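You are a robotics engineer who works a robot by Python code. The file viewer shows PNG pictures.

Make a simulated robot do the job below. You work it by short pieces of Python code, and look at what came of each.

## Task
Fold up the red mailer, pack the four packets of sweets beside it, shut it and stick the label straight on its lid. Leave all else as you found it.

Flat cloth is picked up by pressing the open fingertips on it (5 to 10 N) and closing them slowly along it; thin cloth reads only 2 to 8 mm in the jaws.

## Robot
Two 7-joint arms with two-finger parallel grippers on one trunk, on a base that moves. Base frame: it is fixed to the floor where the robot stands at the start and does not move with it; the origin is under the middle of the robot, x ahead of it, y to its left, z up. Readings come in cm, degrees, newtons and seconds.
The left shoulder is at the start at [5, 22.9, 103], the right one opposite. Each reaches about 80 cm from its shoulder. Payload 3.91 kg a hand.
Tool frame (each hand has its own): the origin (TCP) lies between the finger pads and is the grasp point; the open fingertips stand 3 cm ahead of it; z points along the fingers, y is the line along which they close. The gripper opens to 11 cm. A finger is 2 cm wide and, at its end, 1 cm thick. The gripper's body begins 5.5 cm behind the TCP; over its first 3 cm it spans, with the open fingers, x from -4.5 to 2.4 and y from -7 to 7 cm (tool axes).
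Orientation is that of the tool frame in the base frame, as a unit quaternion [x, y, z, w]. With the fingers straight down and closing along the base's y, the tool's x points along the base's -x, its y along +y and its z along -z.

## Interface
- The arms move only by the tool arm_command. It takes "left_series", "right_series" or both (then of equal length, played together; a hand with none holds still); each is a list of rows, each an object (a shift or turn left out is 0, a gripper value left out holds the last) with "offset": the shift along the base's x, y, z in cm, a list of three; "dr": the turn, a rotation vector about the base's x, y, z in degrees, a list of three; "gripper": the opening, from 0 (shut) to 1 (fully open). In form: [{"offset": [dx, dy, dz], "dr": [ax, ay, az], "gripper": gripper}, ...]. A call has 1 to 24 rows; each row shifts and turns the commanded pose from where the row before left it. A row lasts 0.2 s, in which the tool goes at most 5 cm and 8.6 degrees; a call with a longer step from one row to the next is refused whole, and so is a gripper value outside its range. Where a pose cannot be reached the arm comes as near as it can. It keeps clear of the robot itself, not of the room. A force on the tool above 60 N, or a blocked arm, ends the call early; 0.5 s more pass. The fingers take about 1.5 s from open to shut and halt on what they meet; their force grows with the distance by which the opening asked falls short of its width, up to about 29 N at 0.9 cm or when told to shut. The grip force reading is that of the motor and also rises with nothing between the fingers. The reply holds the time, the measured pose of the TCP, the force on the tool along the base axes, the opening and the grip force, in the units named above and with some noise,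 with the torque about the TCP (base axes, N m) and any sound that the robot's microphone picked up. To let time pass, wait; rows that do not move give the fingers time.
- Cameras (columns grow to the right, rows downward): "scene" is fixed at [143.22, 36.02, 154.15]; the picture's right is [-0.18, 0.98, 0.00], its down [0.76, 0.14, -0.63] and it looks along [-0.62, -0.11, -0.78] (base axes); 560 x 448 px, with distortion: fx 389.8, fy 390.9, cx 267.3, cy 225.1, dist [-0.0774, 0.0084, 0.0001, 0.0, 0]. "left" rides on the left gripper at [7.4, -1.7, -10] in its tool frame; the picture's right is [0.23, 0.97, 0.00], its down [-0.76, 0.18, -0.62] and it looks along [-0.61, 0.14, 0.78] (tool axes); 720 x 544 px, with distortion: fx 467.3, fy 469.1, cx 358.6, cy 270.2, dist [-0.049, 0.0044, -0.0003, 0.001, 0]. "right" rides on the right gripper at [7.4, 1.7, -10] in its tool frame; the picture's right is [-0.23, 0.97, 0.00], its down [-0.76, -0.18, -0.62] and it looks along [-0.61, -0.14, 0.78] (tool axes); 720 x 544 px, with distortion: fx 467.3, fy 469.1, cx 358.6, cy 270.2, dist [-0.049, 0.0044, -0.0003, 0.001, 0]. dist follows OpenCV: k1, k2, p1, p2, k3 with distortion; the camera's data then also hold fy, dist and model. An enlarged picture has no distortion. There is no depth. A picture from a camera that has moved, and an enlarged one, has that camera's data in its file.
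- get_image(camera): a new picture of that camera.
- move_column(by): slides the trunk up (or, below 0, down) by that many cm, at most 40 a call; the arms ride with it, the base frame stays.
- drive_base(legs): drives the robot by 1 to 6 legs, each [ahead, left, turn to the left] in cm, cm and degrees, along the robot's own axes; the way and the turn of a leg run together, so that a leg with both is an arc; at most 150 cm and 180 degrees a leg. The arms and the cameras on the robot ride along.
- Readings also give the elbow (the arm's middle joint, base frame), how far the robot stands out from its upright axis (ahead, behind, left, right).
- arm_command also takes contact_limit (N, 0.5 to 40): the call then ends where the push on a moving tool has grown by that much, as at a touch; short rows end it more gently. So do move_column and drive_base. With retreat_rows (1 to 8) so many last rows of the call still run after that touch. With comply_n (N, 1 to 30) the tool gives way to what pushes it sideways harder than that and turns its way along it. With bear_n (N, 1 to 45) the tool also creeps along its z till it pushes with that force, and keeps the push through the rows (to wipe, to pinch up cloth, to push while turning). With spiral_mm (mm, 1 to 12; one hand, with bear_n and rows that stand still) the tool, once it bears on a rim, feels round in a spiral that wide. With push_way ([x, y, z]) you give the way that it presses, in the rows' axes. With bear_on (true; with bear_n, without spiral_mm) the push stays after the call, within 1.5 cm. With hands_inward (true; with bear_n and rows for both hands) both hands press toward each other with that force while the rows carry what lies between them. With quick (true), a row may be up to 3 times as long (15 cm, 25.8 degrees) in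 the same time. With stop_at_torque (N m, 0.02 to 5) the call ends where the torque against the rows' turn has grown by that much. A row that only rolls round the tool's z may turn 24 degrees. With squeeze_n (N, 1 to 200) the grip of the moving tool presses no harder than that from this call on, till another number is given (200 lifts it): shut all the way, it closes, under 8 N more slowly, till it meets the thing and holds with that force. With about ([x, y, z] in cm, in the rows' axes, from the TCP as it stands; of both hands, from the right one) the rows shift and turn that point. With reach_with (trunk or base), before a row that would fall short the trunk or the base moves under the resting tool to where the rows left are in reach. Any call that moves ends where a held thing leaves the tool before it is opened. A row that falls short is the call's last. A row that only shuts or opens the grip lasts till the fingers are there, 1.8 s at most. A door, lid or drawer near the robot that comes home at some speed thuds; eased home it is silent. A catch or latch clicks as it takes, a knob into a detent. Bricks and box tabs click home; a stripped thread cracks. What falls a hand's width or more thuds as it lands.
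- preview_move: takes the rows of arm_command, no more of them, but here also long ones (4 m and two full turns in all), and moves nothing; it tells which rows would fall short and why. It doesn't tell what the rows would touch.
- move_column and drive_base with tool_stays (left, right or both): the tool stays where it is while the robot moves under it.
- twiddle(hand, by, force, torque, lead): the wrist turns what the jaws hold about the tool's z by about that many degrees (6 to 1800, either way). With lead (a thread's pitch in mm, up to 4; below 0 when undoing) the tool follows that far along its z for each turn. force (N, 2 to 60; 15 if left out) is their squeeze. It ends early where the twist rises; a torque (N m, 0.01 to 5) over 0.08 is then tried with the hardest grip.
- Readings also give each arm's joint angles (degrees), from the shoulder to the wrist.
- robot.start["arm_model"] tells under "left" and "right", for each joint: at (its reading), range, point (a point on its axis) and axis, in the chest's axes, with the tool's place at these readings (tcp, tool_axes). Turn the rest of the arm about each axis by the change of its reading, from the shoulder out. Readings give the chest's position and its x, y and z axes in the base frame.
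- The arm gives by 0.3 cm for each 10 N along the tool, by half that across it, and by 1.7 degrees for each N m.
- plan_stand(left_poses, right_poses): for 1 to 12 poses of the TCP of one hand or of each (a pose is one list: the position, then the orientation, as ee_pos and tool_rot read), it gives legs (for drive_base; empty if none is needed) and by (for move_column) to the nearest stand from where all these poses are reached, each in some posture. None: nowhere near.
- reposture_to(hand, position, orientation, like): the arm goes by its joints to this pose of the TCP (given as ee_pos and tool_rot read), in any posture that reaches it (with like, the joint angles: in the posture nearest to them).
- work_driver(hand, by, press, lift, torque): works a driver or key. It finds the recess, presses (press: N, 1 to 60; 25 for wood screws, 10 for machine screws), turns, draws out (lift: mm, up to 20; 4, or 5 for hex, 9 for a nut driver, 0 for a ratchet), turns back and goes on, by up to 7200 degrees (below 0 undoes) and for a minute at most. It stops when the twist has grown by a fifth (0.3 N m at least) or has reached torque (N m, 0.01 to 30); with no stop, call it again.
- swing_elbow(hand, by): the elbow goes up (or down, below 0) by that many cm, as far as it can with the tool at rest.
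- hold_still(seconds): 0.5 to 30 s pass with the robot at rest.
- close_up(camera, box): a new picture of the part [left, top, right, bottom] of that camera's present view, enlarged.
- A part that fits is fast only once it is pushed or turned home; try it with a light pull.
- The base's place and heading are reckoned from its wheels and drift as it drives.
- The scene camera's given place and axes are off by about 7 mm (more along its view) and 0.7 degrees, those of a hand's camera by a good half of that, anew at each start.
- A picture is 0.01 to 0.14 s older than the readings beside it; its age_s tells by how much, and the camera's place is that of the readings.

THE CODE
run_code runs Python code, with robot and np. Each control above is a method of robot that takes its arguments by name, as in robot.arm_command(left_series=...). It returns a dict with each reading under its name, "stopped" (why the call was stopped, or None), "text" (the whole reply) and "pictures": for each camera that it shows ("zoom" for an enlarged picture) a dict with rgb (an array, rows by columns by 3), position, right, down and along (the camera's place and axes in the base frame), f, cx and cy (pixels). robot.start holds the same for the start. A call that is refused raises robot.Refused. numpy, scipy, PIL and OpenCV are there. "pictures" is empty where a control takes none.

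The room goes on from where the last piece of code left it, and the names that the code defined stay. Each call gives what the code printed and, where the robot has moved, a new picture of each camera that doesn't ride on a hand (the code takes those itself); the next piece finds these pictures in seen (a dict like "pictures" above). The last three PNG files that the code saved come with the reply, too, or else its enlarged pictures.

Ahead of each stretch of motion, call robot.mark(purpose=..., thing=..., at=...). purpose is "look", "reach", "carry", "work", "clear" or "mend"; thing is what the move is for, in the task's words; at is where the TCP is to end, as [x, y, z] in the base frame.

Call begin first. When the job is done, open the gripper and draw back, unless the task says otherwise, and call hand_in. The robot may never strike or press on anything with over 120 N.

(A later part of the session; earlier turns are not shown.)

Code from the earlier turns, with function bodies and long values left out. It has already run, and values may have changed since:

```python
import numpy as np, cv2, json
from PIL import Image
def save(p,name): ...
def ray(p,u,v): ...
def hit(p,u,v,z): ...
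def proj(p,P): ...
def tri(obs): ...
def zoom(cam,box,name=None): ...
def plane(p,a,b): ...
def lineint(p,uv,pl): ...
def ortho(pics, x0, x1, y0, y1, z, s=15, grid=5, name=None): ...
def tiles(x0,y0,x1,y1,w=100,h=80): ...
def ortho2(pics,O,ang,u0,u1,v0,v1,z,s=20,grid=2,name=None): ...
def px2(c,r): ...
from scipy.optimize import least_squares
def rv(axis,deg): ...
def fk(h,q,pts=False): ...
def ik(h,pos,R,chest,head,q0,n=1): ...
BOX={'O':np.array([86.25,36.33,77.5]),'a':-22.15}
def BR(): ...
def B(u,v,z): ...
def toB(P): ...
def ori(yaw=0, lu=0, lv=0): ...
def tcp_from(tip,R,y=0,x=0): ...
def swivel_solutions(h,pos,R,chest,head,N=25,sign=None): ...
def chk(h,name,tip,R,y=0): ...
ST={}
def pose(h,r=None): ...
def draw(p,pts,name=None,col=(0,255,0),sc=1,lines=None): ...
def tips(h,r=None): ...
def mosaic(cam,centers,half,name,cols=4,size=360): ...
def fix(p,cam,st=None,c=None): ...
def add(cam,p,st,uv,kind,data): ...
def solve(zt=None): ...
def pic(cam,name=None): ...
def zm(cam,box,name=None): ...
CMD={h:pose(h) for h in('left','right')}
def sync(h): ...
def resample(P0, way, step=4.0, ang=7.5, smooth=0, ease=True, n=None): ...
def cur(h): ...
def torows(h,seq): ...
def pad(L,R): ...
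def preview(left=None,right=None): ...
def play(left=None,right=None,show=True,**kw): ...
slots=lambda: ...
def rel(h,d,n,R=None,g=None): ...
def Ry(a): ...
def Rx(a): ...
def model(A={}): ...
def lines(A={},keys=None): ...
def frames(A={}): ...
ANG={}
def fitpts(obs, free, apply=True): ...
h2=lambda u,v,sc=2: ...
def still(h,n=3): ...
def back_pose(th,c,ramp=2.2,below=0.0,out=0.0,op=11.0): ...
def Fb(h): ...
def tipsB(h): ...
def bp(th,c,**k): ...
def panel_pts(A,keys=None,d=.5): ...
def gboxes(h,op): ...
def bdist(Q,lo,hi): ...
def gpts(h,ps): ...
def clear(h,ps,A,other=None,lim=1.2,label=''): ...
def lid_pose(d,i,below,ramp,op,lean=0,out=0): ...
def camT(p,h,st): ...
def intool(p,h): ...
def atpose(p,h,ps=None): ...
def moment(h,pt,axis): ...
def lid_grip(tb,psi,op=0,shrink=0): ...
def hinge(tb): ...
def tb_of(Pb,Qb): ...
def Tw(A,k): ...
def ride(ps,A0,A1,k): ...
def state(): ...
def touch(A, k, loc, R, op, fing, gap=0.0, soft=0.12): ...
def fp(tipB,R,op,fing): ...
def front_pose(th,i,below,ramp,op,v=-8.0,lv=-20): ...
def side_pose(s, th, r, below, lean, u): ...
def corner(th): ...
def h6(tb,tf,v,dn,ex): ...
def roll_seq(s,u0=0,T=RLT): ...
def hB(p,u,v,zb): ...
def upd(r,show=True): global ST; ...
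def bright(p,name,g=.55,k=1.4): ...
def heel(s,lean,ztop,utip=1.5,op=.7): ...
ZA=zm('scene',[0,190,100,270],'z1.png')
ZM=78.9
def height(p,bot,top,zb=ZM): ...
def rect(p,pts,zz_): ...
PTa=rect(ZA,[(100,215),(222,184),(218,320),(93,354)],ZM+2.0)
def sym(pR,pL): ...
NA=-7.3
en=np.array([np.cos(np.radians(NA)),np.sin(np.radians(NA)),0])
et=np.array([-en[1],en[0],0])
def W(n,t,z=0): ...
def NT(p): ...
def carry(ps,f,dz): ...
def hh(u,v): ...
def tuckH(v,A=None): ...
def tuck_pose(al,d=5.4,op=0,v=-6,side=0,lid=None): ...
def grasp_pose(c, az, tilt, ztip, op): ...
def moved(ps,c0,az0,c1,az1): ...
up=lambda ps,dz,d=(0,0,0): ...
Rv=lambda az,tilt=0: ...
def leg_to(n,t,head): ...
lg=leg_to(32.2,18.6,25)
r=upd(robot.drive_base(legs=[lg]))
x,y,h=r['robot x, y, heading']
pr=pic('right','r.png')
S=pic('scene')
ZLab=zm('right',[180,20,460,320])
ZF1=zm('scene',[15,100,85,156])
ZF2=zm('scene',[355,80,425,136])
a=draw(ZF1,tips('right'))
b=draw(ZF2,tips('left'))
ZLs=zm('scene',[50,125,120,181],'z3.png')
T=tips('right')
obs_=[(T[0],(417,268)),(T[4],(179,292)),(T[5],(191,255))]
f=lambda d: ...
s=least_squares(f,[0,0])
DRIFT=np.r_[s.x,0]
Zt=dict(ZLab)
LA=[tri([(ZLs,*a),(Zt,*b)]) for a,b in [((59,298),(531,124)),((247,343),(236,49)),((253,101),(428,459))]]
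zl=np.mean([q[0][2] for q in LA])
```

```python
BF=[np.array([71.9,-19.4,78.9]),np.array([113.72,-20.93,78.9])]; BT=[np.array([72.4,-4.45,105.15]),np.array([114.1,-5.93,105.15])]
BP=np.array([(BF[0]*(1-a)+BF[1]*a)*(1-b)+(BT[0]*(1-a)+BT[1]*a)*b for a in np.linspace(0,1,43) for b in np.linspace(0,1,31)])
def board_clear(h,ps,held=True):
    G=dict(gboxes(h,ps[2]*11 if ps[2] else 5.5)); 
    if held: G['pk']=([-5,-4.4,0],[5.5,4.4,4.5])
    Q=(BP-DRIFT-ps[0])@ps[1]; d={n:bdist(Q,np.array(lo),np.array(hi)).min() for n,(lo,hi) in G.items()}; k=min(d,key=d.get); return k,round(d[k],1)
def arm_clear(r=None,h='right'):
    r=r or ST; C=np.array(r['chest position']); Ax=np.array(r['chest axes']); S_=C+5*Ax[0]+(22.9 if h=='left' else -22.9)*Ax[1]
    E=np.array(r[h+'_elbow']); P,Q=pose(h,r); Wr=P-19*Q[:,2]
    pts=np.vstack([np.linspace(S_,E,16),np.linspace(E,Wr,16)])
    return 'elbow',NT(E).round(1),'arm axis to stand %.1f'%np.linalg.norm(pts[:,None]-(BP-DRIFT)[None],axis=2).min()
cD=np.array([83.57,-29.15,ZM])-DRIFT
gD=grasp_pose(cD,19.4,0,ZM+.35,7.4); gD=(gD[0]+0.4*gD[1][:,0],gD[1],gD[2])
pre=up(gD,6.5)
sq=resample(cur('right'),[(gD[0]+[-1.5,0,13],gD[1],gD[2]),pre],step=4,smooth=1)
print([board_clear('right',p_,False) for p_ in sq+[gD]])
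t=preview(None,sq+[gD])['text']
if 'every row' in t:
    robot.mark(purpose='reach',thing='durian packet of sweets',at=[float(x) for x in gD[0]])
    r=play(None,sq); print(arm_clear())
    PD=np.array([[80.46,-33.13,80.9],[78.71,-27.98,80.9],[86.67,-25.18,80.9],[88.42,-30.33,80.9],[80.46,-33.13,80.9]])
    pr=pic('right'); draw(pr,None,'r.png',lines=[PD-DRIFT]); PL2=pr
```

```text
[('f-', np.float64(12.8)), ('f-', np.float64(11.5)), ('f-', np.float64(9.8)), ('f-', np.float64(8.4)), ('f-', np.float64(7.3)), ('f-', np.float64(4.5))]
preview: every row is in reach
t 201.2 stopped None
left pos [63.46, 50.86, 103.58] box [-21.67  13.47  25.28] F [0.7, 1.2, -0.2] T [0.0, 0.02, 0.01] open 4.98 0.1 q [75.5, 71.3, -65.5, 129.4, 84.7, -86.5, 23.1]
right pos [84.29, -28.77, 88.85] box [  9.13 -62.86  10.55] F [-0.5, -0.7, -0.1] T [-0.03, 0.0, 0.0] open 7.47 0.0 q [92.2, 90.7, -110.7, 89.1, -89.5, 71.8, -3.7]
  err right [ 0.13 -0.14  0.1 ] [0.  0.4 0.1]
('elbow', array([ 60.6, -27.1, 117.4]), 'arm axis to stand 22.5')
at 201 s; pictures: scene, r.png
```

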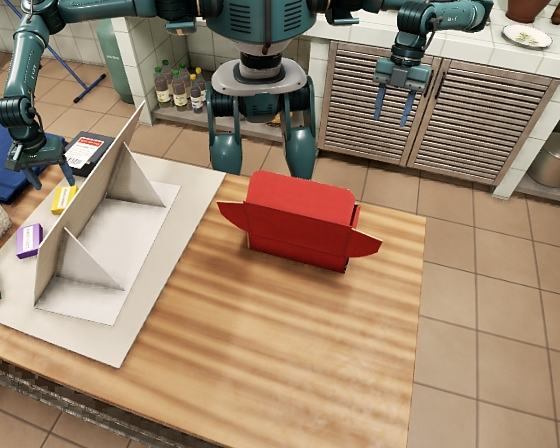

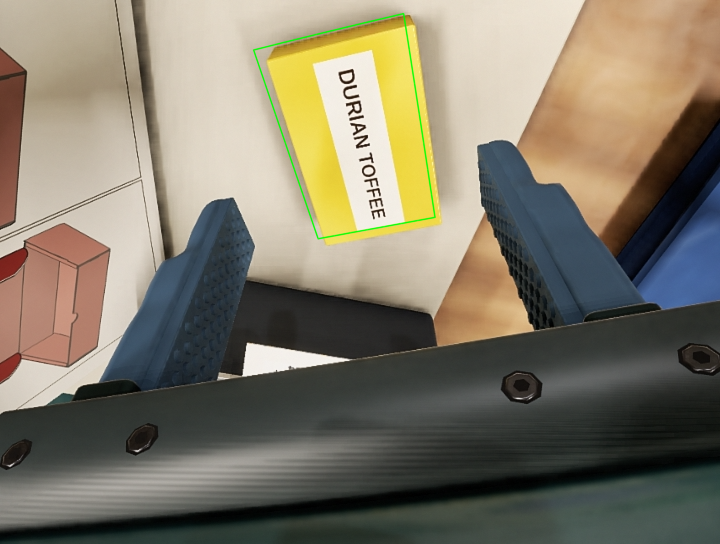

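```python
P=rect(pr,[(268,60),(411,26),(440,223),(325,245)],ZM+1.98); cD=np.r_[P.mean(0)[:2],ZM]
d=(P[0]-P[3])+(P[1]-P[2]); azD=np.degrees(np.arctan2(d[1],d[0])); print(cD,azD)
gD=grasp_pose(cD,azD,0,ZM+.35,7.4); gD=(gD[0]+0.3*gD[1][:,0],gD[1],gD[2])
robot.mark(purpose='reach',thing='durian packet of sweets',at=[float(x) for x in gD[0]])
r=play(None,resample(cur('right'),[gD],step=3)+[(gD[0],gD[1],0.)])
pD=moved(gD,cD,azD,B(-.6,-4.7,0.05),90+BOX['a'])
g0=(gD[0],gD[1],0.)
way=[up(g0,7),(W(83,-16,102),Rv(26),0.),(W(79,-9,111.5),Rv(36),0.),(W(76.5,3,113),Rv(48),0.),(W(75.5,16,112.5),Rv(62),0.),(W(75.5,29,106),Rv(76),0.)]
sq=resample(g0,way,step=4.6,smooth=2)
print([board_clear('right',p_) for p_ in sq]); print(len(sq))
sq2=resample(sq[-1],[up(pD,14,-2.5*et-1*en),up(pD,7),up(pD,1)],step=4.2,smooth=1)
for p_ in sq[-1:]+sq2: clear('right',(p_[0],p_[1],.49),ANG,None,lim=1.5,label=str(toB(p_[0]).round(1)))
t=preview(None,sq+sq2[1::2]+[pD])['text']
```

```text
[[ 86.58 -25.3   80.88]
 [ 88.27 -30.27  80.88]
 [ 80.38 -33.05  80.88]
 [ 78.58 -27.94  80.88]]
 sides [5.24 8.37 5.42 8.43] ang [ -71.2 -160.6  109.5   18.2] centre [ 83.45 -29.14  80.88]
[ 83.45 -29.14  78.9 ] 18.813180966681667
t 203.8 stopped None
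left pos [63.46, 50.86, 103.57] box [-21.67  13.47  25.27] F [-0.4, 0.3, -1.0] T [0.0, -0.01, 0.02] open 4.98 0.0 q [75.4, 71.3, -65.5, 129.4, 84.7, -86.5, 23.1]
right pos [83.81, -29.38, 82.27] box [  8.73 -63.53   3.97] F [0.4, 0.8, -0.8] T [0.01, 0.0, 0.01] open 5.44 12.8 q [84.0, 86.5, -115.3, 84.3, -86.8, 58.6, -4.6]
  err right [ 0.11 -0.32  0.02] [ 0.1 -0.1  0.2]
[('pk', np.float64(4.0)), ('pk', np.float64(5.7)), ('pk', np.float64(7.2)), ('pk', np.float64(8.4)), ('pk', np.float64(9.0)), ('pk', np.float64(8.9)), ('pk', np.float64(7.9)), ('pk', np.float64(5.9)), ('pk', np.float64(3.1)), ('pk', np.float64(2.9)), ('pk', np.float64(3.1)), ('pk', np.float64(3.0)), ('pk', np.float64(3.4)), ('pk', np.float64(7.0)), ('pk', np.float64(11.1)), ('pk', np.float64(14.7)), ('pk', np.float64(17.6))]
17
[ -2.6 -16.   27.7] zmin 24.7 
[ -2.5 -14.4  25.9] zmin 22.9 
[ -2.2 -12.2  23.3] zmin 20.3 
[-1.9 -9.6 20.4] zmin 17.4 
[-1.6 -7.3 17.3] zmin 14.3 
[-1.1 -5.7 13.9] zmin 10.9 
[-0.7 -4.7 10.2] zmin 7.2 
[-0.6 -4.4  6.8] zmin 3.8 
[-0.6 -4.4  4.4] zmin 1.4 f+/base 1.44; f-/base 1.40
preview: every row is in reach
at 204 s; pictures: scene
```

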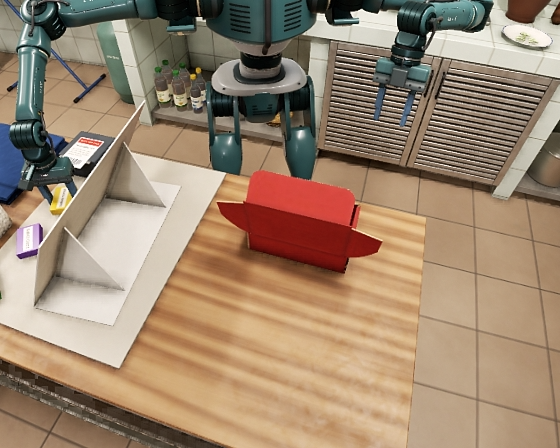

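```python
ng=lambda s:[(a,b,None) for a,b,c in s]
robot.mark(purpose='carry',thing='durian packet of sweets',at=[float(x) for x in pD[0]])
r=play(None,ng(sq)); print(arm_clear())
pr=pic('right'); draw(pr,None,'r.png',lines=lines(ANG,['base','f','b','iR']))
```

```text
t 207.7 stopped None
left pos [63.47, 50.85, 103.58] box [-21.66  13.46  25.28] F [0.0, -0.2, 0.1] T [0.01, -0.03, 0.0] open 4.98 0.0 q [74.5, 71.2, -64.6, 129.4, 84.4, -86.7, 23.0]
right pos [78.69, 19.01, 106.07] box [ -2.51 -16.18  27.77] F [-0.6, 0.7, -1.0] T [0.0, -0.01, -0.01] open 5.44 12.8 q [101.5, 30.8, -91.5, 101.5, -79.6, 92.4, 12.4]
  err right [ 0.14 -0.15  0.07] [-0.1 -0.1 -0.1]
('elbow', array([ 76.5,  -0.9, 123.3]), 'arm axis to stand 18.2')
at 208 s; pictures: scene, r.png
```

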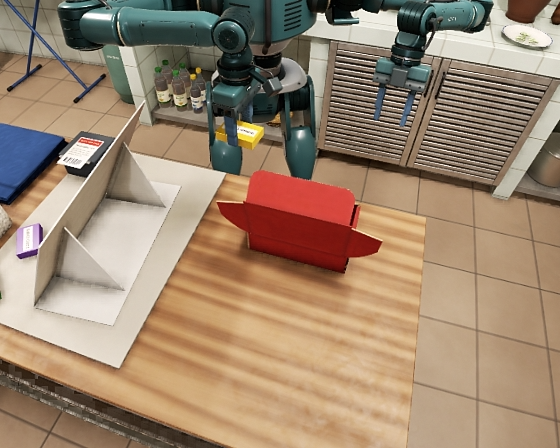

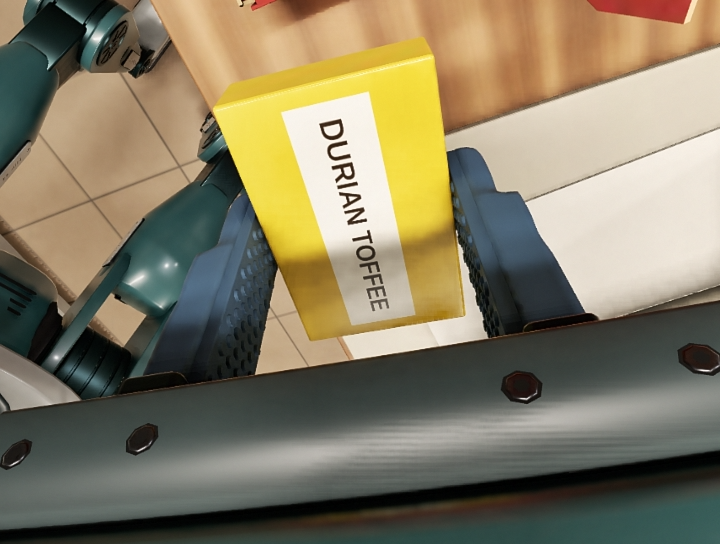

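```python
def track(h,seq,q0=None,r=None):
    r=r or ST; q=np.array(q0 if q0 is not None else r[h+'_joint angles'],float); C=np.array(r['chest position']); hd=r['robot x, y, heading'][2]; out=[]
    for p_ in seq:
        q,e=ik(h,p_[0],p_[1],C,hd,q); P=fk(h,q,True)[2]; Cz=rv([0,0,1],hd)
        S_,E,Wr=[C+Cz@P[i] for i in (1,3,5)]
        pts=np.vstack([np.linspace(S_,E,16),np.linspace(E,Wr,16)])
        out.append((q.round(0),NT(E).round(1),round(float(np.linalg.norm(pts[:,None]-BP[None],axis=2).min()),1),round(e,2)))
    return out
print(track('right',sq,[84.0,86.5,-115.3,84.3,-86.8,58.6,-4.6])[-1])
for o in track('right',sq2): print(o)
```

```text
(array([ 99.,  31., -88., 101., -81.,  95.,  13.]), array([ 76.7,  -0.9, 122.3]), 17.3, np.float64(0.0))
(array([100.,  28., -93.,  99., -81.,  91.,  11.]), array([ 76.7,   0.6, 122.6]), 17.2, np.float64(0.0))
(array([ 97.,  24., -94.,  95., -84.,  88.,   9.]), array([ 76.8,   2.8, 121.4]), 15.8, np.float64(0.0))
(array([ 94.,  19., -96.,  89., -86.,  86.,   6.]), array([ 76.6,   5.5, 119.9]), 14.5, np.float64(0.0))
(array([ 91.,  14., -97.,  83., -88.,  83.,   3.]), array([ 76.1,   7.9, 118.2]), 13.2, np.float64(0.0))
(array([ 87.,  11., -99.,  77., -90.,  80.,   1.]), array([ 75.5,   9.8, 116.3]), 12.0, np.float64(0.0))
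(array([  84.,    8., -101.,   71.,  -92.,   77.,   -1.]), array([ 74.9,  11.1, 114.3]), 10.9, np.float64(0.0))
(array([  80.,    6., -102.,   67.,  -94.,   74.,   -3.]), array([ 74.3,  11.9, 112.4]), 9.9, np.float64(0.0))
(array([  78.,    5., -103.,   65.,  -95.,   72.,   -4.]), array([ 73.8,  12.3, 111.1]), 9.3, np.float64(0.0))
at 208 s; pictures: none, as the robot has not moved
```

```python
r=play(None,ng(sq2[:6])); print(arm_clear())
pr=pic('right'); draw(pr,None,'r.png',lines=lines(ANG,['base','f','b','iR']))
zm('scene',[90,60,290,220],'z1.png');
```

```text
t 209.4 stopped None
left pos [63.47, 50.84, 103.59] box [-21.66  13.45  25.29] F [-1.3, 0.5, 0.0] T [-0.05, -0.03, 0.01] open 4.98 0.0 q [74.6, 71.1, -64.5, 129.4, 84.6, -86.9, 23.0]
right pos [82.0, 29.99, 88.84] box [-0.62 -4.87 10.54] F [0.0, 0.4, -1.2] T [-0.01, -0.04, 0.0] open 5.44 13.1 q [84.4, 8.3, -100.9, 71.7, -91.7, 77.0, -1.1]
  err right [ 0.1  -0.16  0.35] [0.2 0.1 0.1]
('elbow', array([ 75.2,  10.9, 114.7]), 'arm axis to stand 10.9')
at 209 s; pictures: scene, r.png, z1.png
```

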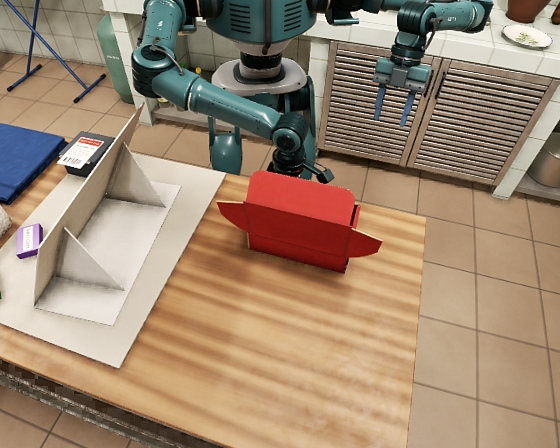

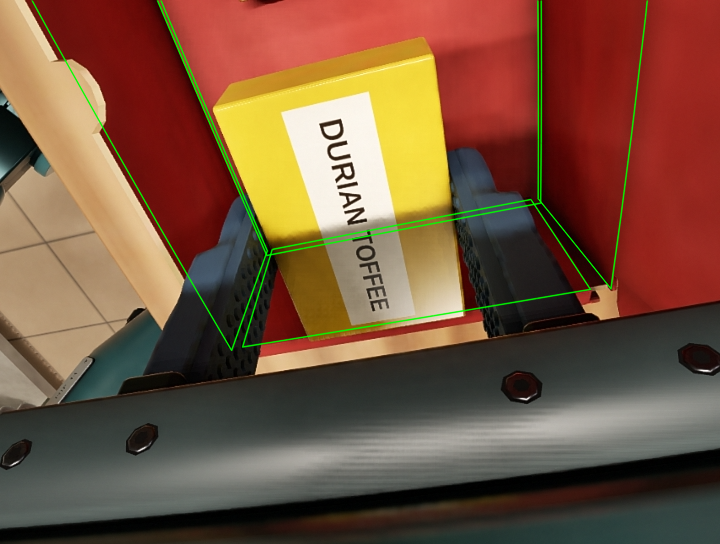

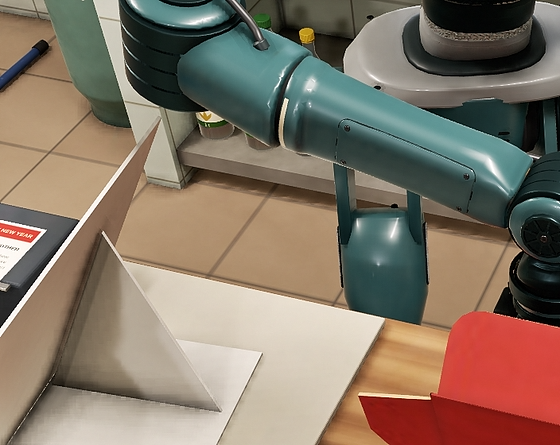

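```python
pD2=(pD[0]+0.1*et,pD[1],None)
r=play(None,ng([up(pD2,4.2),up(pD2,2.0),up(pD2,.8)]),show=False)
r=play(None,[(pD2[0]+[0,0,dz],pD2[1],None) for dz in (.35,-.05,-.45)],contact_limit=3); print(arm_clear())
pr=pic('right'); draw(pr,None,'r.png',lines=lines(ANG,['base','f','b','iR']))
zm('scene',[90,60,290,220],'z1.png');
```

```text
NEW 211.7 {'stopped in row 3 (right hand)': "the force on the tool changed by as much as was asked; the commanded pose now lies on the row's line, as far along as the tool got"}
t 211.7 stopped stopped in row 3 (right hand): the force on the tool changed by as much as was asked; the commanded pose now lies on the row's line, as far along as the tool got
left pos [63.45, 50.87, 103.57] box [-21.68  13.48  25.27] F [1.1, -0.4, -0.5] T [-0.02, 0.0, 0.02] open 4.98 0.0 q [74.6, 71.2, -64.5, 129.4, 84.6, -86.9, 23.0]
right pos [82.06, 30.28, 81.67] box [-0.6  -4.58  3.37] F [-0.1, -0.9, 0.7] T [0.06, 0.03, 0.01] open 5.44 13.0 q [77.1, 4.9, -103.9, 63.7, -95.2, 71.0, -3.8]
["stopped in row 3 (right hand): the force on the tool changed by as much as was asked; the commanded pose now lies on the row's line, as far along as the tool got"]
('elbow', array([ 73.9,  12.5, 110.5]), 'arm axis to stand 8.7')
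at 212 s; pictures: scene, r.png, z1.png
```

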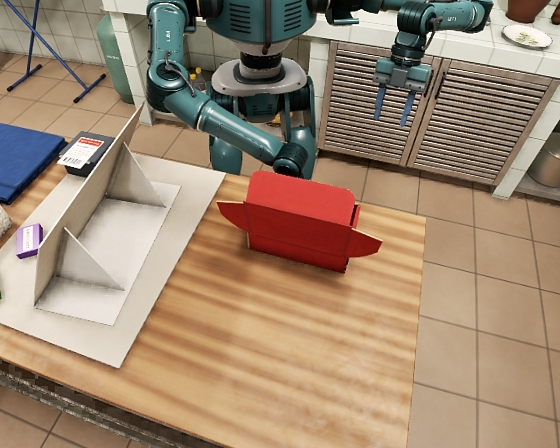

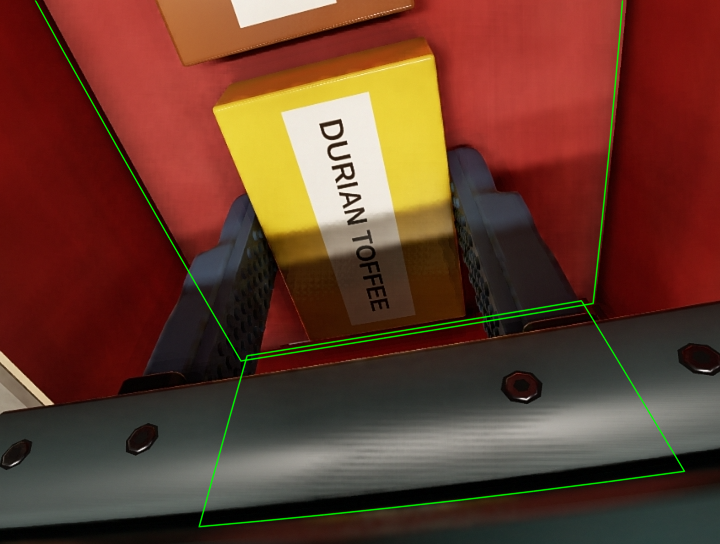

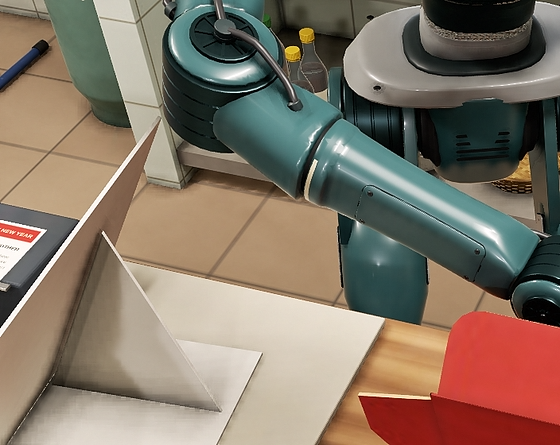

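```python
sync('right'); p0,R0_=CMD['right']
cT=np.array([97.88,-31.26,ZM]); azT=30.8
gA=grasp_pose(cT,azT,-22,ZM+.35,7.4); preA=(gA[0]-gA[1][:,2]*3+[0,0,4],gA[1],gA[2])
s0=[(p0,R0_,6.9/11)]; G=7.4/11
way=[(p0+[0,0,6],R0_,G),(W(76.5,38,96),Rv(82),G),(W(76,29,106),Rv(74,-3),G),(W(77,16,112),Rv(61,-7),G),(W(81,4,112),Rv(50,-12),G),(W(88,-8,108),Rv(40,-17),G),(W(95,-18,98),Rv(33,-21),G),preA]
sq=s0+resample(s0[0],way,step=4.7,smooth=2)
print([board_clear('right',p_,False) for p_ in sq]); print(len(sq))
for p_ in sq[:9]: clear('right',p_,ANG,None,lim=1.3,label=str(toB(p_[0]).round(1)))
tk=track('right',sq+[gA]); print([o[2] for o in tk]); print(tk[-1])
t=preview(None,sq[:23]+[gA])['text']
```

```text
[('wrist', np.float64(29.9)), ('wrist', np.float64(29.8)), ('wrist', np.float64(29.3)), ('wrist', np.float64(28.2)), ('bump', np.float64(26.3)), ('bump', np.float64(23.6)), ('bump', np.float64(20.7)), ('bump', np.float64(17.9)), ('bump', np.float64(15.2)), ('f+', np.float64(11.5)), ('f+', np.float64(7.6)), ('f+', np.float64(4.3)), ('f+', np.float64(3.8)), ('f-', np.float64(3.0)), ('f-', np.float64(3.8)), ('f-', np.float64(6.3)), ('f-', np.float64(8.4)), ('f-', np.float64(10.0)), ('f-', np.float64(11.1)), ('f-', np.float64(11.8)), ('f-', np.float64(11.6)), ('f-', np.float64(11.0)), ('f-', np.float64(10.3))]
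23
[-0.6 -4.6  3.4] zmin 0.4 f+/base 0.36; f-/base 0.38
[-0.7 -4.7  6.5] zmin 3.5 
[-0.9 -5.2 10.2] zmin 7.2 
[-1.2 -6.4 14.3] zmin 11.3 
[-1.6 -8.3 18.3] zmin 15.3 
[ -1.8 -11.   21.9] zmin 18.9 
[ -2.  -14.1  25.1] zmin 22.1 
[ -1.9 -17.6  27.8] zmin 24.8 
[ -1.7 -21.4  30.1] zmin 27.0 
[9.0, 9.6, 10.7, 12.1, 13.6, 15.1, 16.9, 18.6, 20.0, 21.4, 22.6, 23.5, 24.3, 25.0, 25.7, 26.3, 27.0, 27.7, 28.5, 28.6, 28.1, 27.3, 26.4, 23.7]
(array([  71.,   71., -104.,   49.,  -53.,   46.,  -50.]), array([ 68.1, -21.1, 113.6]), 23.7, np.float64(0.0))
preview: every row is in reach
at 212 s; pictures: scene
```

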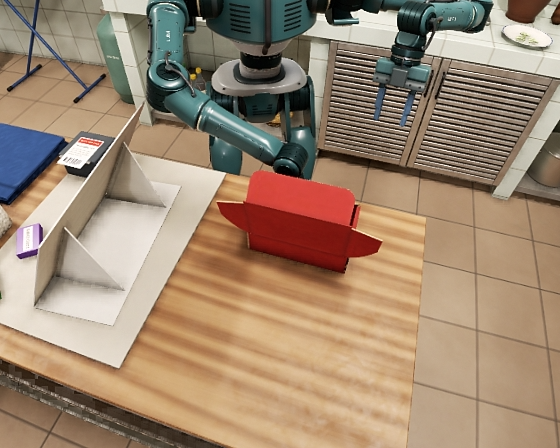

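```python
robot.mark(purpose='clear',thing='durian packet of sweets',at=[float(x) for x in sq[3][0]])
r=play(None,sq[:4],show=False); pr=pic('right','r0.png')
robot.mark(purpose='reach',thing='taro packet of sweets',at=[float(x) for x in gA[0]])
r=play(None,sq[4:]); print(arm_clear())
pr=pic('right'); draw(pr,None,'r.png',lines=[np.vstack([PTa,PTa[:1]])]); PL3=pr
```

```text
t 217.6 stopped None
left pos [63.44, 50.86, 103.57] box [-21.69  13.46  25.27] F [-0.7, -0.5, 0.1] T [0.02, 0.0, 0.01] open 4.98 0.0 q [73.9, 71.2, -64.3, 129.4, 84.1, -86.6, 23.0]
right pos [96.37, -32.18, 89.03] box [ 21.54 -64.71  10.73] F [-0.3, 0.4, -0.6] T [-0.02, -0.01, -0.02] open 7.45 0.1 q [80.6, 78.7, -102.9, 58.7, -64.2, 53.0, -42.4]
  err right [ 0.15  0.1  -0.16] [ 0.1 -0.1  0. ]
('elbow', array([ 65.7, -23.6, 116.2]), 'arm axis to stand 26.5')
at 218 s; pictures: scene, r0.png, r.png
```

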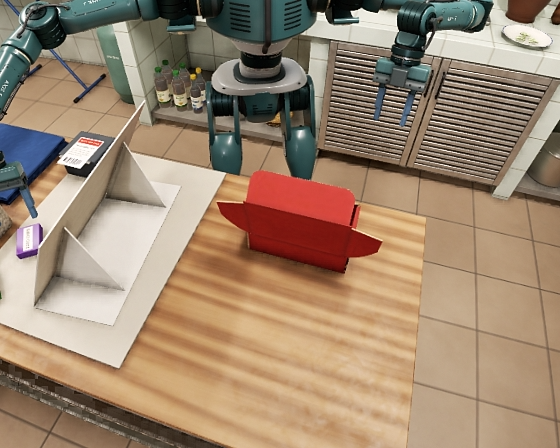

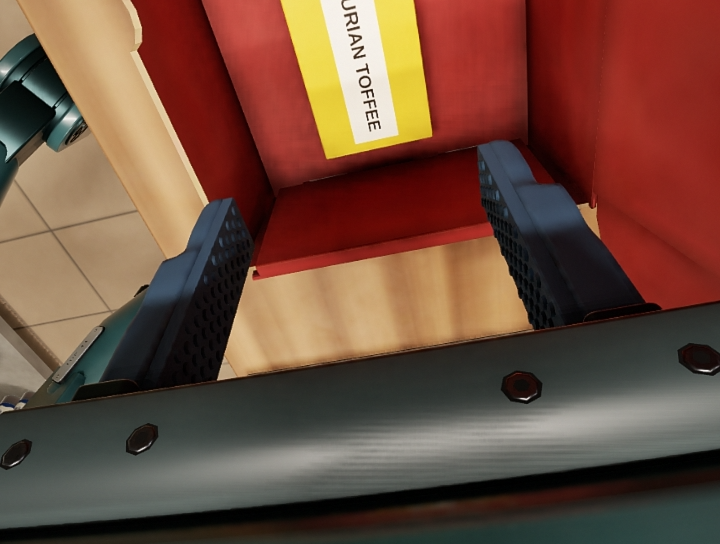

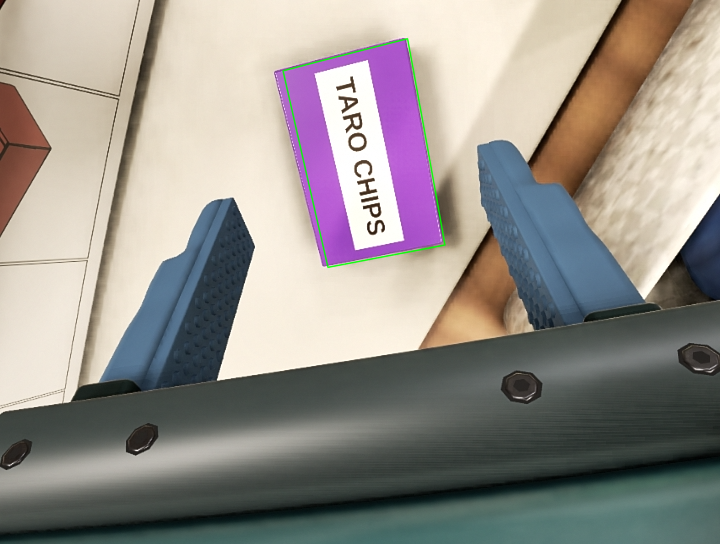

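```python
P=rect(pr,[(275,71),(407,38),(444,244),(323,266)],ZM+1.98)
for uv in [(545,160),(690,5),(503,320)]: print(uv,hit(pr,*uv,78.1).round(1),hit(pr,*uv,81).round(1))
for uv in [(72,195),(0,268),(0,85),(70,170)]: print(uv,hit(ZA,*uv,78.1).round(1),hit(ZA,*uv,81).round(1))
print(gpts('right',gA)[np.argsort(gpts('right',gA)[:,1])[:3]].round(1))
zm('right',[440,0,720,330],'z1.png'); zm('scene',[0,190,60,250],'z2.png');
```

```text
[[100.06 -26.6   80.88]
 [102.87 -31.28  80.88]
 [ 95.62 -35.68  80.88]
 [ 92.83 -30.95  80.88]]
 sides [5.46 8.48 5.49 8.44] ang [ -59.1 -148.8  120.5   31. ] centre [ 97.85 -31.13  80.88]
(545, 160) [100.4 -39.1  78.1] [100.3 -38.2  81. ]
(690, 5) [108.5 -42.2  78.1] [107.4 -40.9  81. ]
(503, 320) [ 92.3 -40.5  78.1] [ 93.3 -39.5  81. ]
(72, 195) [ 92.9 -40.6  78.1] [ 94.8 -37.6  81. ]
(0, 268) [ 97.6 -41.2  78.1] [ 99.3 -38.2  81. ]
(0, 85) [ 86.9 -48.6  78.1] [ 89.  -45.4  81. ]
(70, 170) [ 91.4 -41.6  78.1] [ 93.4 -38.6  81. ]
[[ 88.2 -42.  103. ]
 [ 88.7 -41.7 101.7]
 [ 89.2 -41.4 100.3]]
at 218 s; pictures: z1.png, z2.png
```

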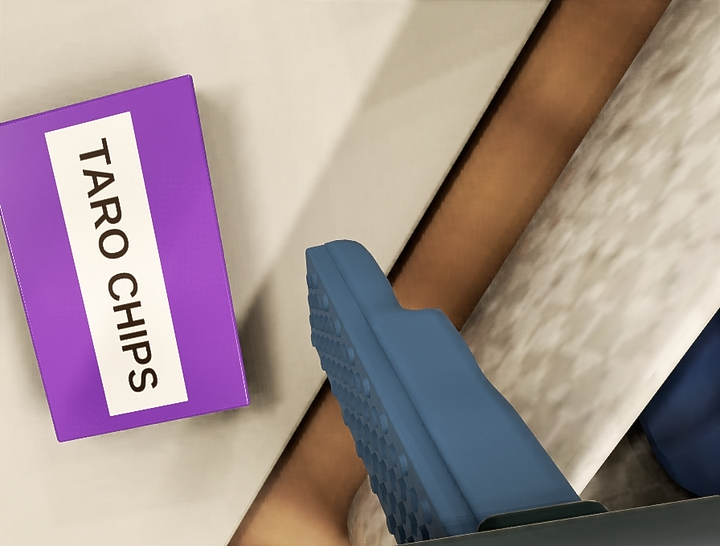

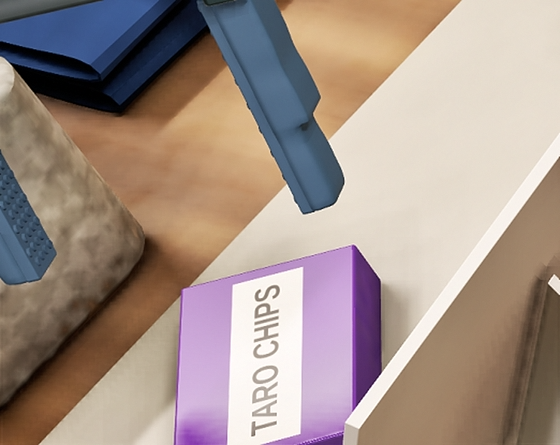

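```python
Zt1=zm('right',[440,0,720,330]); Zt2=zm('scene',[0,190,60,250])
print('corner',height(Zt2,(145,245),(14,72),78.1))
b1=hit(Zt1,465,325,78.1); b2=hit(Zt1,670,0,78.1); print('base',NT(b1).round(2),NT(b2).round(2),'cam',NT(Zt1['position']).round(1))
for zt in (82,84,86,88,90): print(zt,NT(hit(Zt1,575,485,zt)).round(1),NT(hit(Zt1,720,280,zt)).round(1),'inner',NT(hit(Zt1,582,495,zt)).round(1),'scene',NT(hit(Zt2,12,75,zt)).round(1))
cT=np.r_[P.mean(0)[:2],ZM]; azT=31.1
gA=grasp_pose(cT,azT,-22,ZM+.35,7.0)
Gp=np.array([NT(q) for q in gpts('right',gA)])
for z1,z2 in ((79,84),(84,86),(86,88),(88,90),(90,93)):
    m=(Gp[:,2]>=z1)&(Gp[:,2]<z2); print(z1,z2,Gp[m][np.argmin(Gp[m][:,1])].round(1))
```

```text
corner (array([ 92.3 , -40.89,  78.1 ]), np.float64(8.700000000000001), np.float64(0.21))
base [103.91 -28.15  78.1 ] [113.22 -28.08  78.1 ] cam [102.9 -19.2 101. ]
82 [101.5 -31.4  82. ] [107.2 -31.2  82. ] inner [101.4 -31.7  82. ] scene [ 93.8 -34.7  82. ]
84 [101.6 -30.1  84. ] [106.8 -29.9  84. ] inner [101.5 -30.4  84. ] scene [ 95.  -32.2  84. ]
86 [101.8 -28.8  86. ] [106.3 -28.7  86. ] inner [101.7 -29.   86. ] scene [ 96.2 -29.7  86. ]
88 [101.9 -27.5  88. ] [105.8 -27.4  88. ] inner [101.8 -27.7  88. ] scene [ 97.4 -27.2  88. ]
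90 [102.1 -26.2  90. ] [105.4 -26.1  90. ] inner [102.  -26.4  90. ] scene [ 98.6 -24.7  90. ]
79 84 [102.3 -23.9  83.5]
84 86 [101.8 -24.4  85.3]
86 88 [101.  -27.6  88. ]
88 90 [100.6 -28.   89.4]
90 93 [ 98.4 -28.2  92.4]
at 218 s; pictures: 462_zoom.png, 463_zoom.png
```

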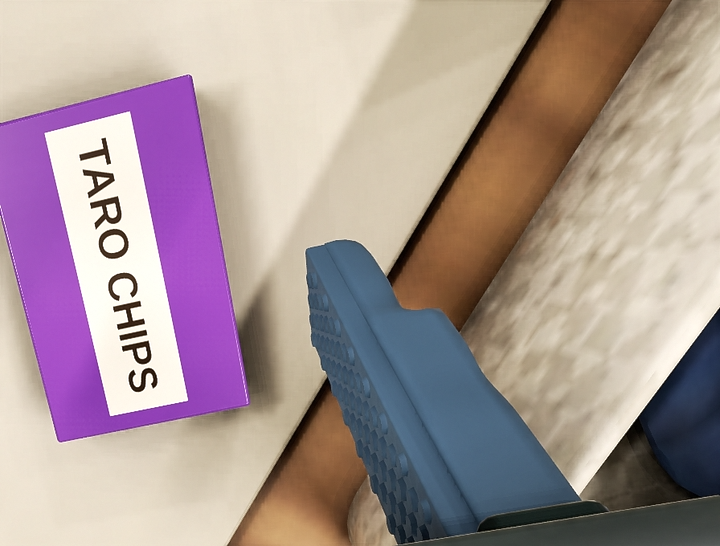

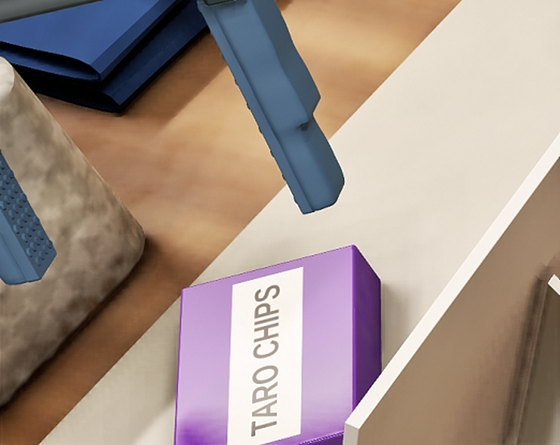

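```python
ax=np.array([np.cos(np.radians(azT)),np.sin(np.radians(azT)),0])
gA=grasp_pose(cT+1.2*ax,azT,-22,ZM+.45,7.2)
robot.mark(purpose='reach',thing='taro packet of sweets',at=[float(x) for x in gA[0]])
sq=resample(cur('right'),[up(gA,3.5),gA],step=3)
r=play(None,sq+[(gA[0],gA[1],0.)])
pA=moved(gA,cT,azT,B(-.6,4.7,1.98+.05),90+BOX['a'])
g0=(gA[0],gA[1],0.)
way=[up(g0,7,1.0*et),(W(96,-15,100),Rv(34,-21),0.),(W(89,-7,111.5),Rv(42,-20),0.),(W(82,4,113.5),Rv(52,-20),0.),(W(77.5,17,112.5),Rv(64,-20),0.),(W(76,31,106),Rv(77,-21),0.),up(pA,13,-5*et-1*en),up(pA,6.5,-.5*et)]
sq=resample(g0,way,step=4.6,smooth=2)
print([board_clear('right',p_) for p_ in sq]); print(len(sq))
for p_ in sq[-8:]+[pA]: clear('right',(p_[0],p_[1],.55),ANG,None,lim=1.5,label=str(toB(p_[0]).round(1)))
tk=track('right',sq+[pA]); print([o[2] for o in tk]); print(tk[-1])
t=preview(None,sq[1::2]+[pA])['text']
```

```text
t 219.9 stopped None
left pos [63.46, 50.86, 103.57] box [-21.67  13.47  25.27] F [0.4, -0.3, 0.2] T [-0.04, 0.0, 0.02] open 4.98 0.1 q [73.9, 71.2, -64.3, 129.4, 84.2, -86.7, 23.0]
right pos [98.19, -30.79, 82.47] box [ 23.17 -63.1    4.17] F [0.0, -0.6, -0.8] T [-0.03, -0.04, 0.0] open 5.47 13.6 q [69.3, 68.8, -101.3, 46.6, -54.4, 47.1, -50.3]
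  err right [ 0.    0.15 -0.04] [-0.1  0.   0.2]
[('pk', np.float64(5.0)), ('pk', np.float64(6.2)), ('pk', np.float64(7.3)), ('pk', np.float64(8.2)), ('pk', np.float64(8.5)), ('pk', np.float64(8.4)), ('pk', np.float64(7.7)), ('pk', np.float64(6.6)), ('pk', np.float64(5.0)), ('pk', np.float64(4.2)), ('pk', np.float64(3.0)), ('pk', np.float64(2.0)), ('pk', np.float64(1.8)), ('pk', np.float64(4.8)), ('pk', np.float64(8.6)), ('pk', np.float64(12.1)), ('pk', np.float64(16.0)), ('bump', np.float64(19.3)), ('wrist', np.float64(21.9)), ('wrist', np.float64(24.4)), ('wrist', np.float64(26.8)), ('wrist', np.float64(28.6)), ('wrist', np.float64(29.9)), ('wrist', np.float64(31.0))]
24
[ -1.7 -17.7  29.4] zmin 26.2 
[ -1.9 -13.8  27.3] zmin 24.2 
[ -2.  -10.   25.1] zmin 21.9 
[-1.8 -6.3 22.7] zmin 19.5 
[-1.6 -2.7 20.1] zmin 17.0 
[-1.3  0.4 17.3] zmin 14.2 
[-1.   2.8 14.6] zmin 11.4 
[-0.6  4.6 12.1] zmin 9.0 
[-0.6  5.1  5.6] zmin 2.5 
[24.2, 25.4, 26.6, 27.6, 28.2, 28.4, 28.5, 28.5, 28.4, 27.6, 26.5, 25.3, 24.1, 22.8, 21.4, 19.8, 18.1, 16.5, 15.0, 13.5, 12.1, 11.0, 10.7, 10.8, 10.0]
(array([ 74.,   1., -96.,  57., -98.,  54.,  -8.]), array([ 72.4,  14.4, 109.3]), 10.0, np.float64(0.0))
preview: every row is in reach
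at 220 s; pictures: scene
```

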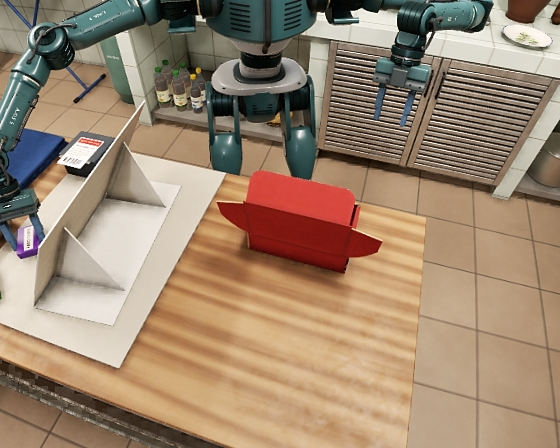

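```python
robot.mark(purpose='carry',thing='taro packet of sweets',at=[float(x) for x in pA[0]])
r=play(None,ng(sq)); print(arm_clear())
pr=pic('right'); draw(pr,None,'r0.png',lines=lines(ANG,['base','f','b','iR']))
r=play(None,ng([up(pA,3.5),up(pA,1.6),up(pA,.8)]),show=False)
r=play(None,[(pA[0]+[0,0,dz],pA[1],None) for dz in (.35,-.05,-.45)],contact_limit=3); print(arm_clear())
pr=pic('right'); draw(pr,None,'r.png',lines=lines(ANG,['base','f','b','iR']))
```

```text
t 225.3 stopped None
left pos [63.47, 50.83, 103.59] box [-21.66  13.44  25.29] F [0.5, 0.3, 0.0] T [0.0, -0.01, 0.02] open 4.98 0.1 q [73.7, 71.1, -64.0, 129.4, 84.2, -86.8, 23.0]
right pos [83.37, 39.59, 90.29] box [-0.49  4.82 11.99] F [0.7, -0.3, -1.0] T [0.0, -0.01, -0.02] open 5.47 13.4 q [82.5, 3.2, -98.5, 64.1, -91.5, 56.6, -4.3]
  err right [ 0.11  0.25 -0.15] [ 0.2 -0.1  0.3]
('elbow', array([ 73.8,  13.3, 113.8]), 'arm axis to stand 11.5')
NEW 227.6 {'stopped in row 3 (right hand)': "the force on the tool changed by as much as was asked; the commanded pose now lies on the row's line, as far along as the tool got"}
t 227.6 stopped stopped in row 3 (right hand): the force on the tool changed by as much as was asked; the commanded pose now lies on the row's line, as far along as the tool got
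left pos [63.45, 50.86, 103.57] box [-21.68  13.47  25.27] F [0.1, 0.5, 0.4] T [0.0, 0.0, 0.0] open 4.98 0.1 q [73.7, 71.1, -63.9, 129.4, 84.2, -86.8, 23.0]
right pos [83.47, 40.15, 83.94] box [-0.46  5.39  5.64] F [-0.5, 0.1, 0.2] T [-0.03, 0.02, 0.01] open 5.47 13.6 q [75.7, -0.5, -100.5, 55.8, -93.3, 51.6, -8.3]
["stopped in row 3 (right hand): the force on the tool changed by as much as was asked; the commanded pose now lies on the row's line, as far along as the tool got"]
('elbow', array([ 72.2,  14.9, 110.1]), 'arm axis to stand 10.5')
at 228 s; pictures: scene, r0.png, r.png
```

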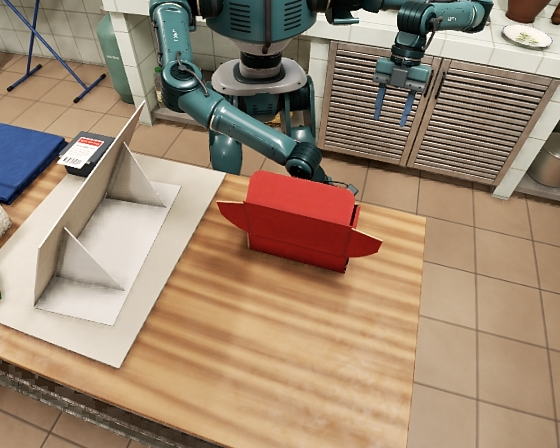

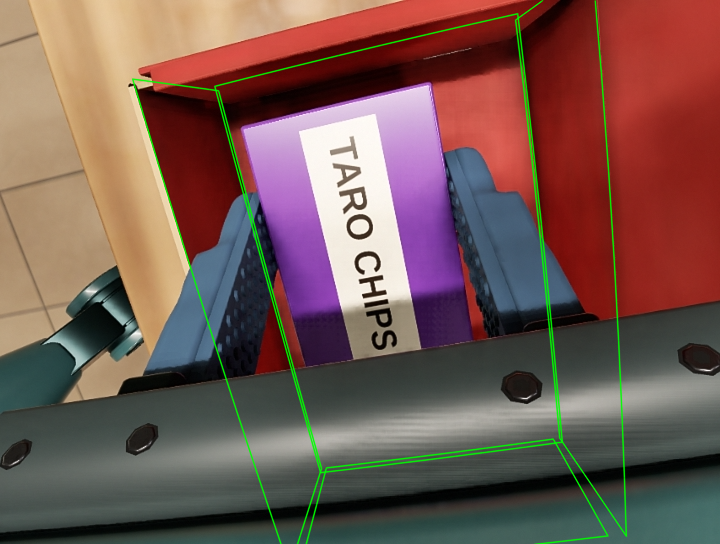

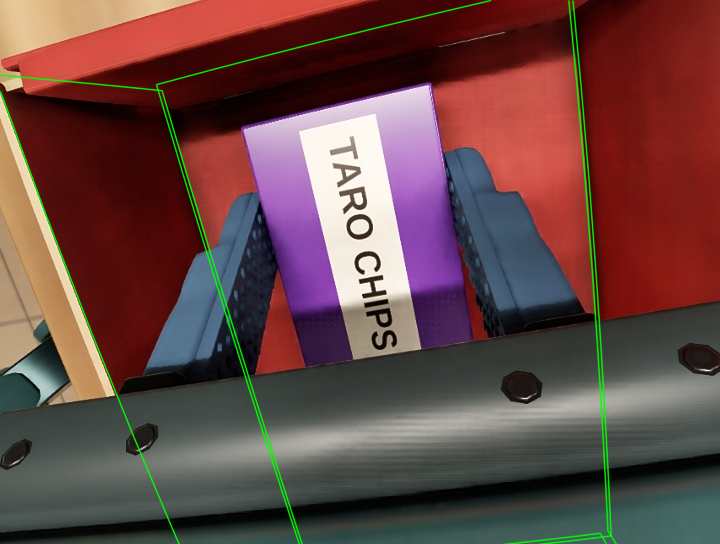

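```python
sync('right'); p0,R0_=CMD['right']; PRtaro=pr
cP=np.array([111.9,-34.4,ZM]); azP=132
gP=grasp_pose(cP,azP,34,ZM+.3,10.6); preP=(gP[0]-gP[1][:,2]*4+[0,0,9],gP[1],gP[2])
def stand(n,t,head,z=118): 
    c=W(n,t,z); return {'chest position':c,'robot x, y, heading':[c[0],c[1],head+NA]}
S2=stand(34.6,11,35)
def unride(ps,Sto):
    x,y,h=ST['robot x, y, heading']; D=rv([0,0,1],h-Sto['robot x, y, heading'][2]); c=Sto['chest position']*[1,1,0]
    return (np.array([x,y,0])+D@(ps[0]-c),D@ps[1],ps[2])
pre1=unride(preP,S2); print(NT(preP[0]),NT(pre1[0]))
s0=[(p0,R0_,6.9/11)]; G=8/11
way=[(p0+[0,0,5]-1*et,R0_,7.2/11),(W(76.5,42,96),Rv(83,-18),G),(W(76,31,106),Rv(86,-10),G),(W(78,17,112),Rv(92,0),G),(W(83,4,112),Rv(100,10),G),(W(92,-9,109),Rv(110,22),9/11),(W(100,-18,101),Rv(118,30),10/11),pre1]
sq=s0+resample(s0[0],way,step=4.7,smooth=2)
print([board_clear('right',p_,False)[1] for p_ in sq]); print(len(sq))
for p_ in sq[:9]: clear('right',p_,ANG,None,lim=1.3,label=str(toB(p_[0]).round(1)))
tk=track('right',sq); print([o[2] for o in tk]); print(tk[-1]); print(max(o[3] for o in tk))
tk2=track('right',resample(preP,[gP],step=3),tk[-1][0],S2); print(tk2[-1], board_clear('right',gP,False), board_clear('right',preP,False))
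t=preview(None,sq[1::2]+[sq[-1]])['text']
```

```text
[112.74 -17.64  94.56] [103.66 -23.01  94.56]
[np.float64(31.2), np.float64(30.3), np.float64(29.2), np.float64(28.2), np.float64(26.9), np.float64(25.4), np.float64(23.4), np.float64(20.8), np.float64(18.2), np.float64(15.8), np.float64(12.9), np.float64(8.8), np.float64(5.2), np.float64(3.7), np.float64(3.6), np.float64(6.0), np.float64(8.8), np.float64(8.5), np.float64(7.7), np.float64(8.5), np.float64(9.5), np.float64(10.4), np.float64(10.9), np.float64(11.3)]
24
[-0.5  5.4  5.6] zmin 2.5 
[-0.6  4.4  8.4] zmin 5.3 
[-0.8  2.6 11.6] zmin 8.4 
[-1.2 -0.1 14.8] zmin 11.6 
[-1.5 -3.3 17.9] zmin 14.7 
[-1.8 -6.6 21. ] zmin 17.8 
[ -1.9 -10.   23.9] zmin 20.8 
[ -1.9 -13.5  26.6] zmin 23.5 
[ -1.6 -17.3  28.9] zmin 25.8 
[11.0, 10.6, 10.8, 11.7, 13.1, 14.9, 16.7, 18.4, 19.9, 21.2, 22.3, 23.1, 23.6, 23.9, 24.0, 23.8, 23.5, 22.8, 21.9, 21.2, 20.7, 20.8, 21.1, 21.4]
(array([  94.,   71., -112.,   64., -115.,   64., -100.]), array([ 68.6, -20.8, 118.2]), 21.4, np.float64(0.0))
0.0
(array([  74.,   59., -113.,   41., -105.,   45., -102.]), array([ 80.2, -16.2, 112.3]), 13.8, np.float64(0.0)) ('cam', np.float64(3.5)) ('cam', np.float64(8.2))
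preview: every row is in reach
at 228 s; pictures: scene
```

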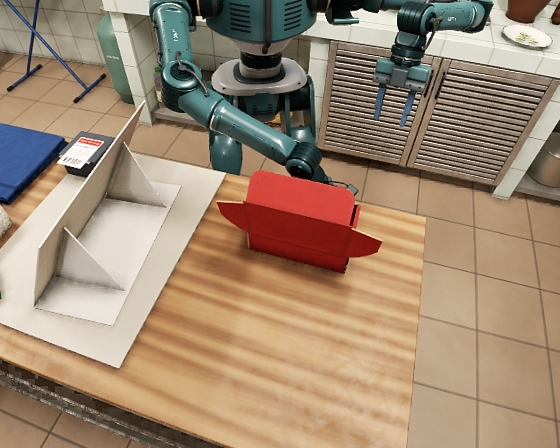

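```python
robot.mark(purpose='clear',thing='taro packet of sweets',at=[float(x) for x in sq[3][0]])
r=play(None,sq[:4],show=False); pr=pic('right','r0.png'); PRbox=pr
robot.mark(purpose='reach',thing='pandan packet of sweets',at=[float(x) for x in gP[0]])
r=play(None,sq[4:]); print(arm_clear())
pr=pic('right','r.png')
```

```text
t 234.4 stopped None
left pos [63.46, 50.87, 103.57] box [-21.67  13.48  25.27] F [-0.2, -0.4, 0.6] T [0.0, 0.01, 0.0] open 4.98 0.0 q [73.5, 71.2, -64.1, 129.5, 84.0, -86.6, 23.0]
right pos [99.8, -35.94, 94.49] box [ 25.42 -68.    16.19] F [0.2, -0.5, 0.5] T [0.02, 0.02, -0.01] open 10.65 0.0 q [91.9, 71.8, -109.4, 64.7, -116.7, 64.2, -100.2]
  err right [-0.1   0.04 -0.07] [-0.  -0.2  0.3]
('elbow', array([ 68.7, -20.9, 118.3]), 'arm axis to stand 21.7')
at 234 s; pictures: scene, r0.png, r.png
```

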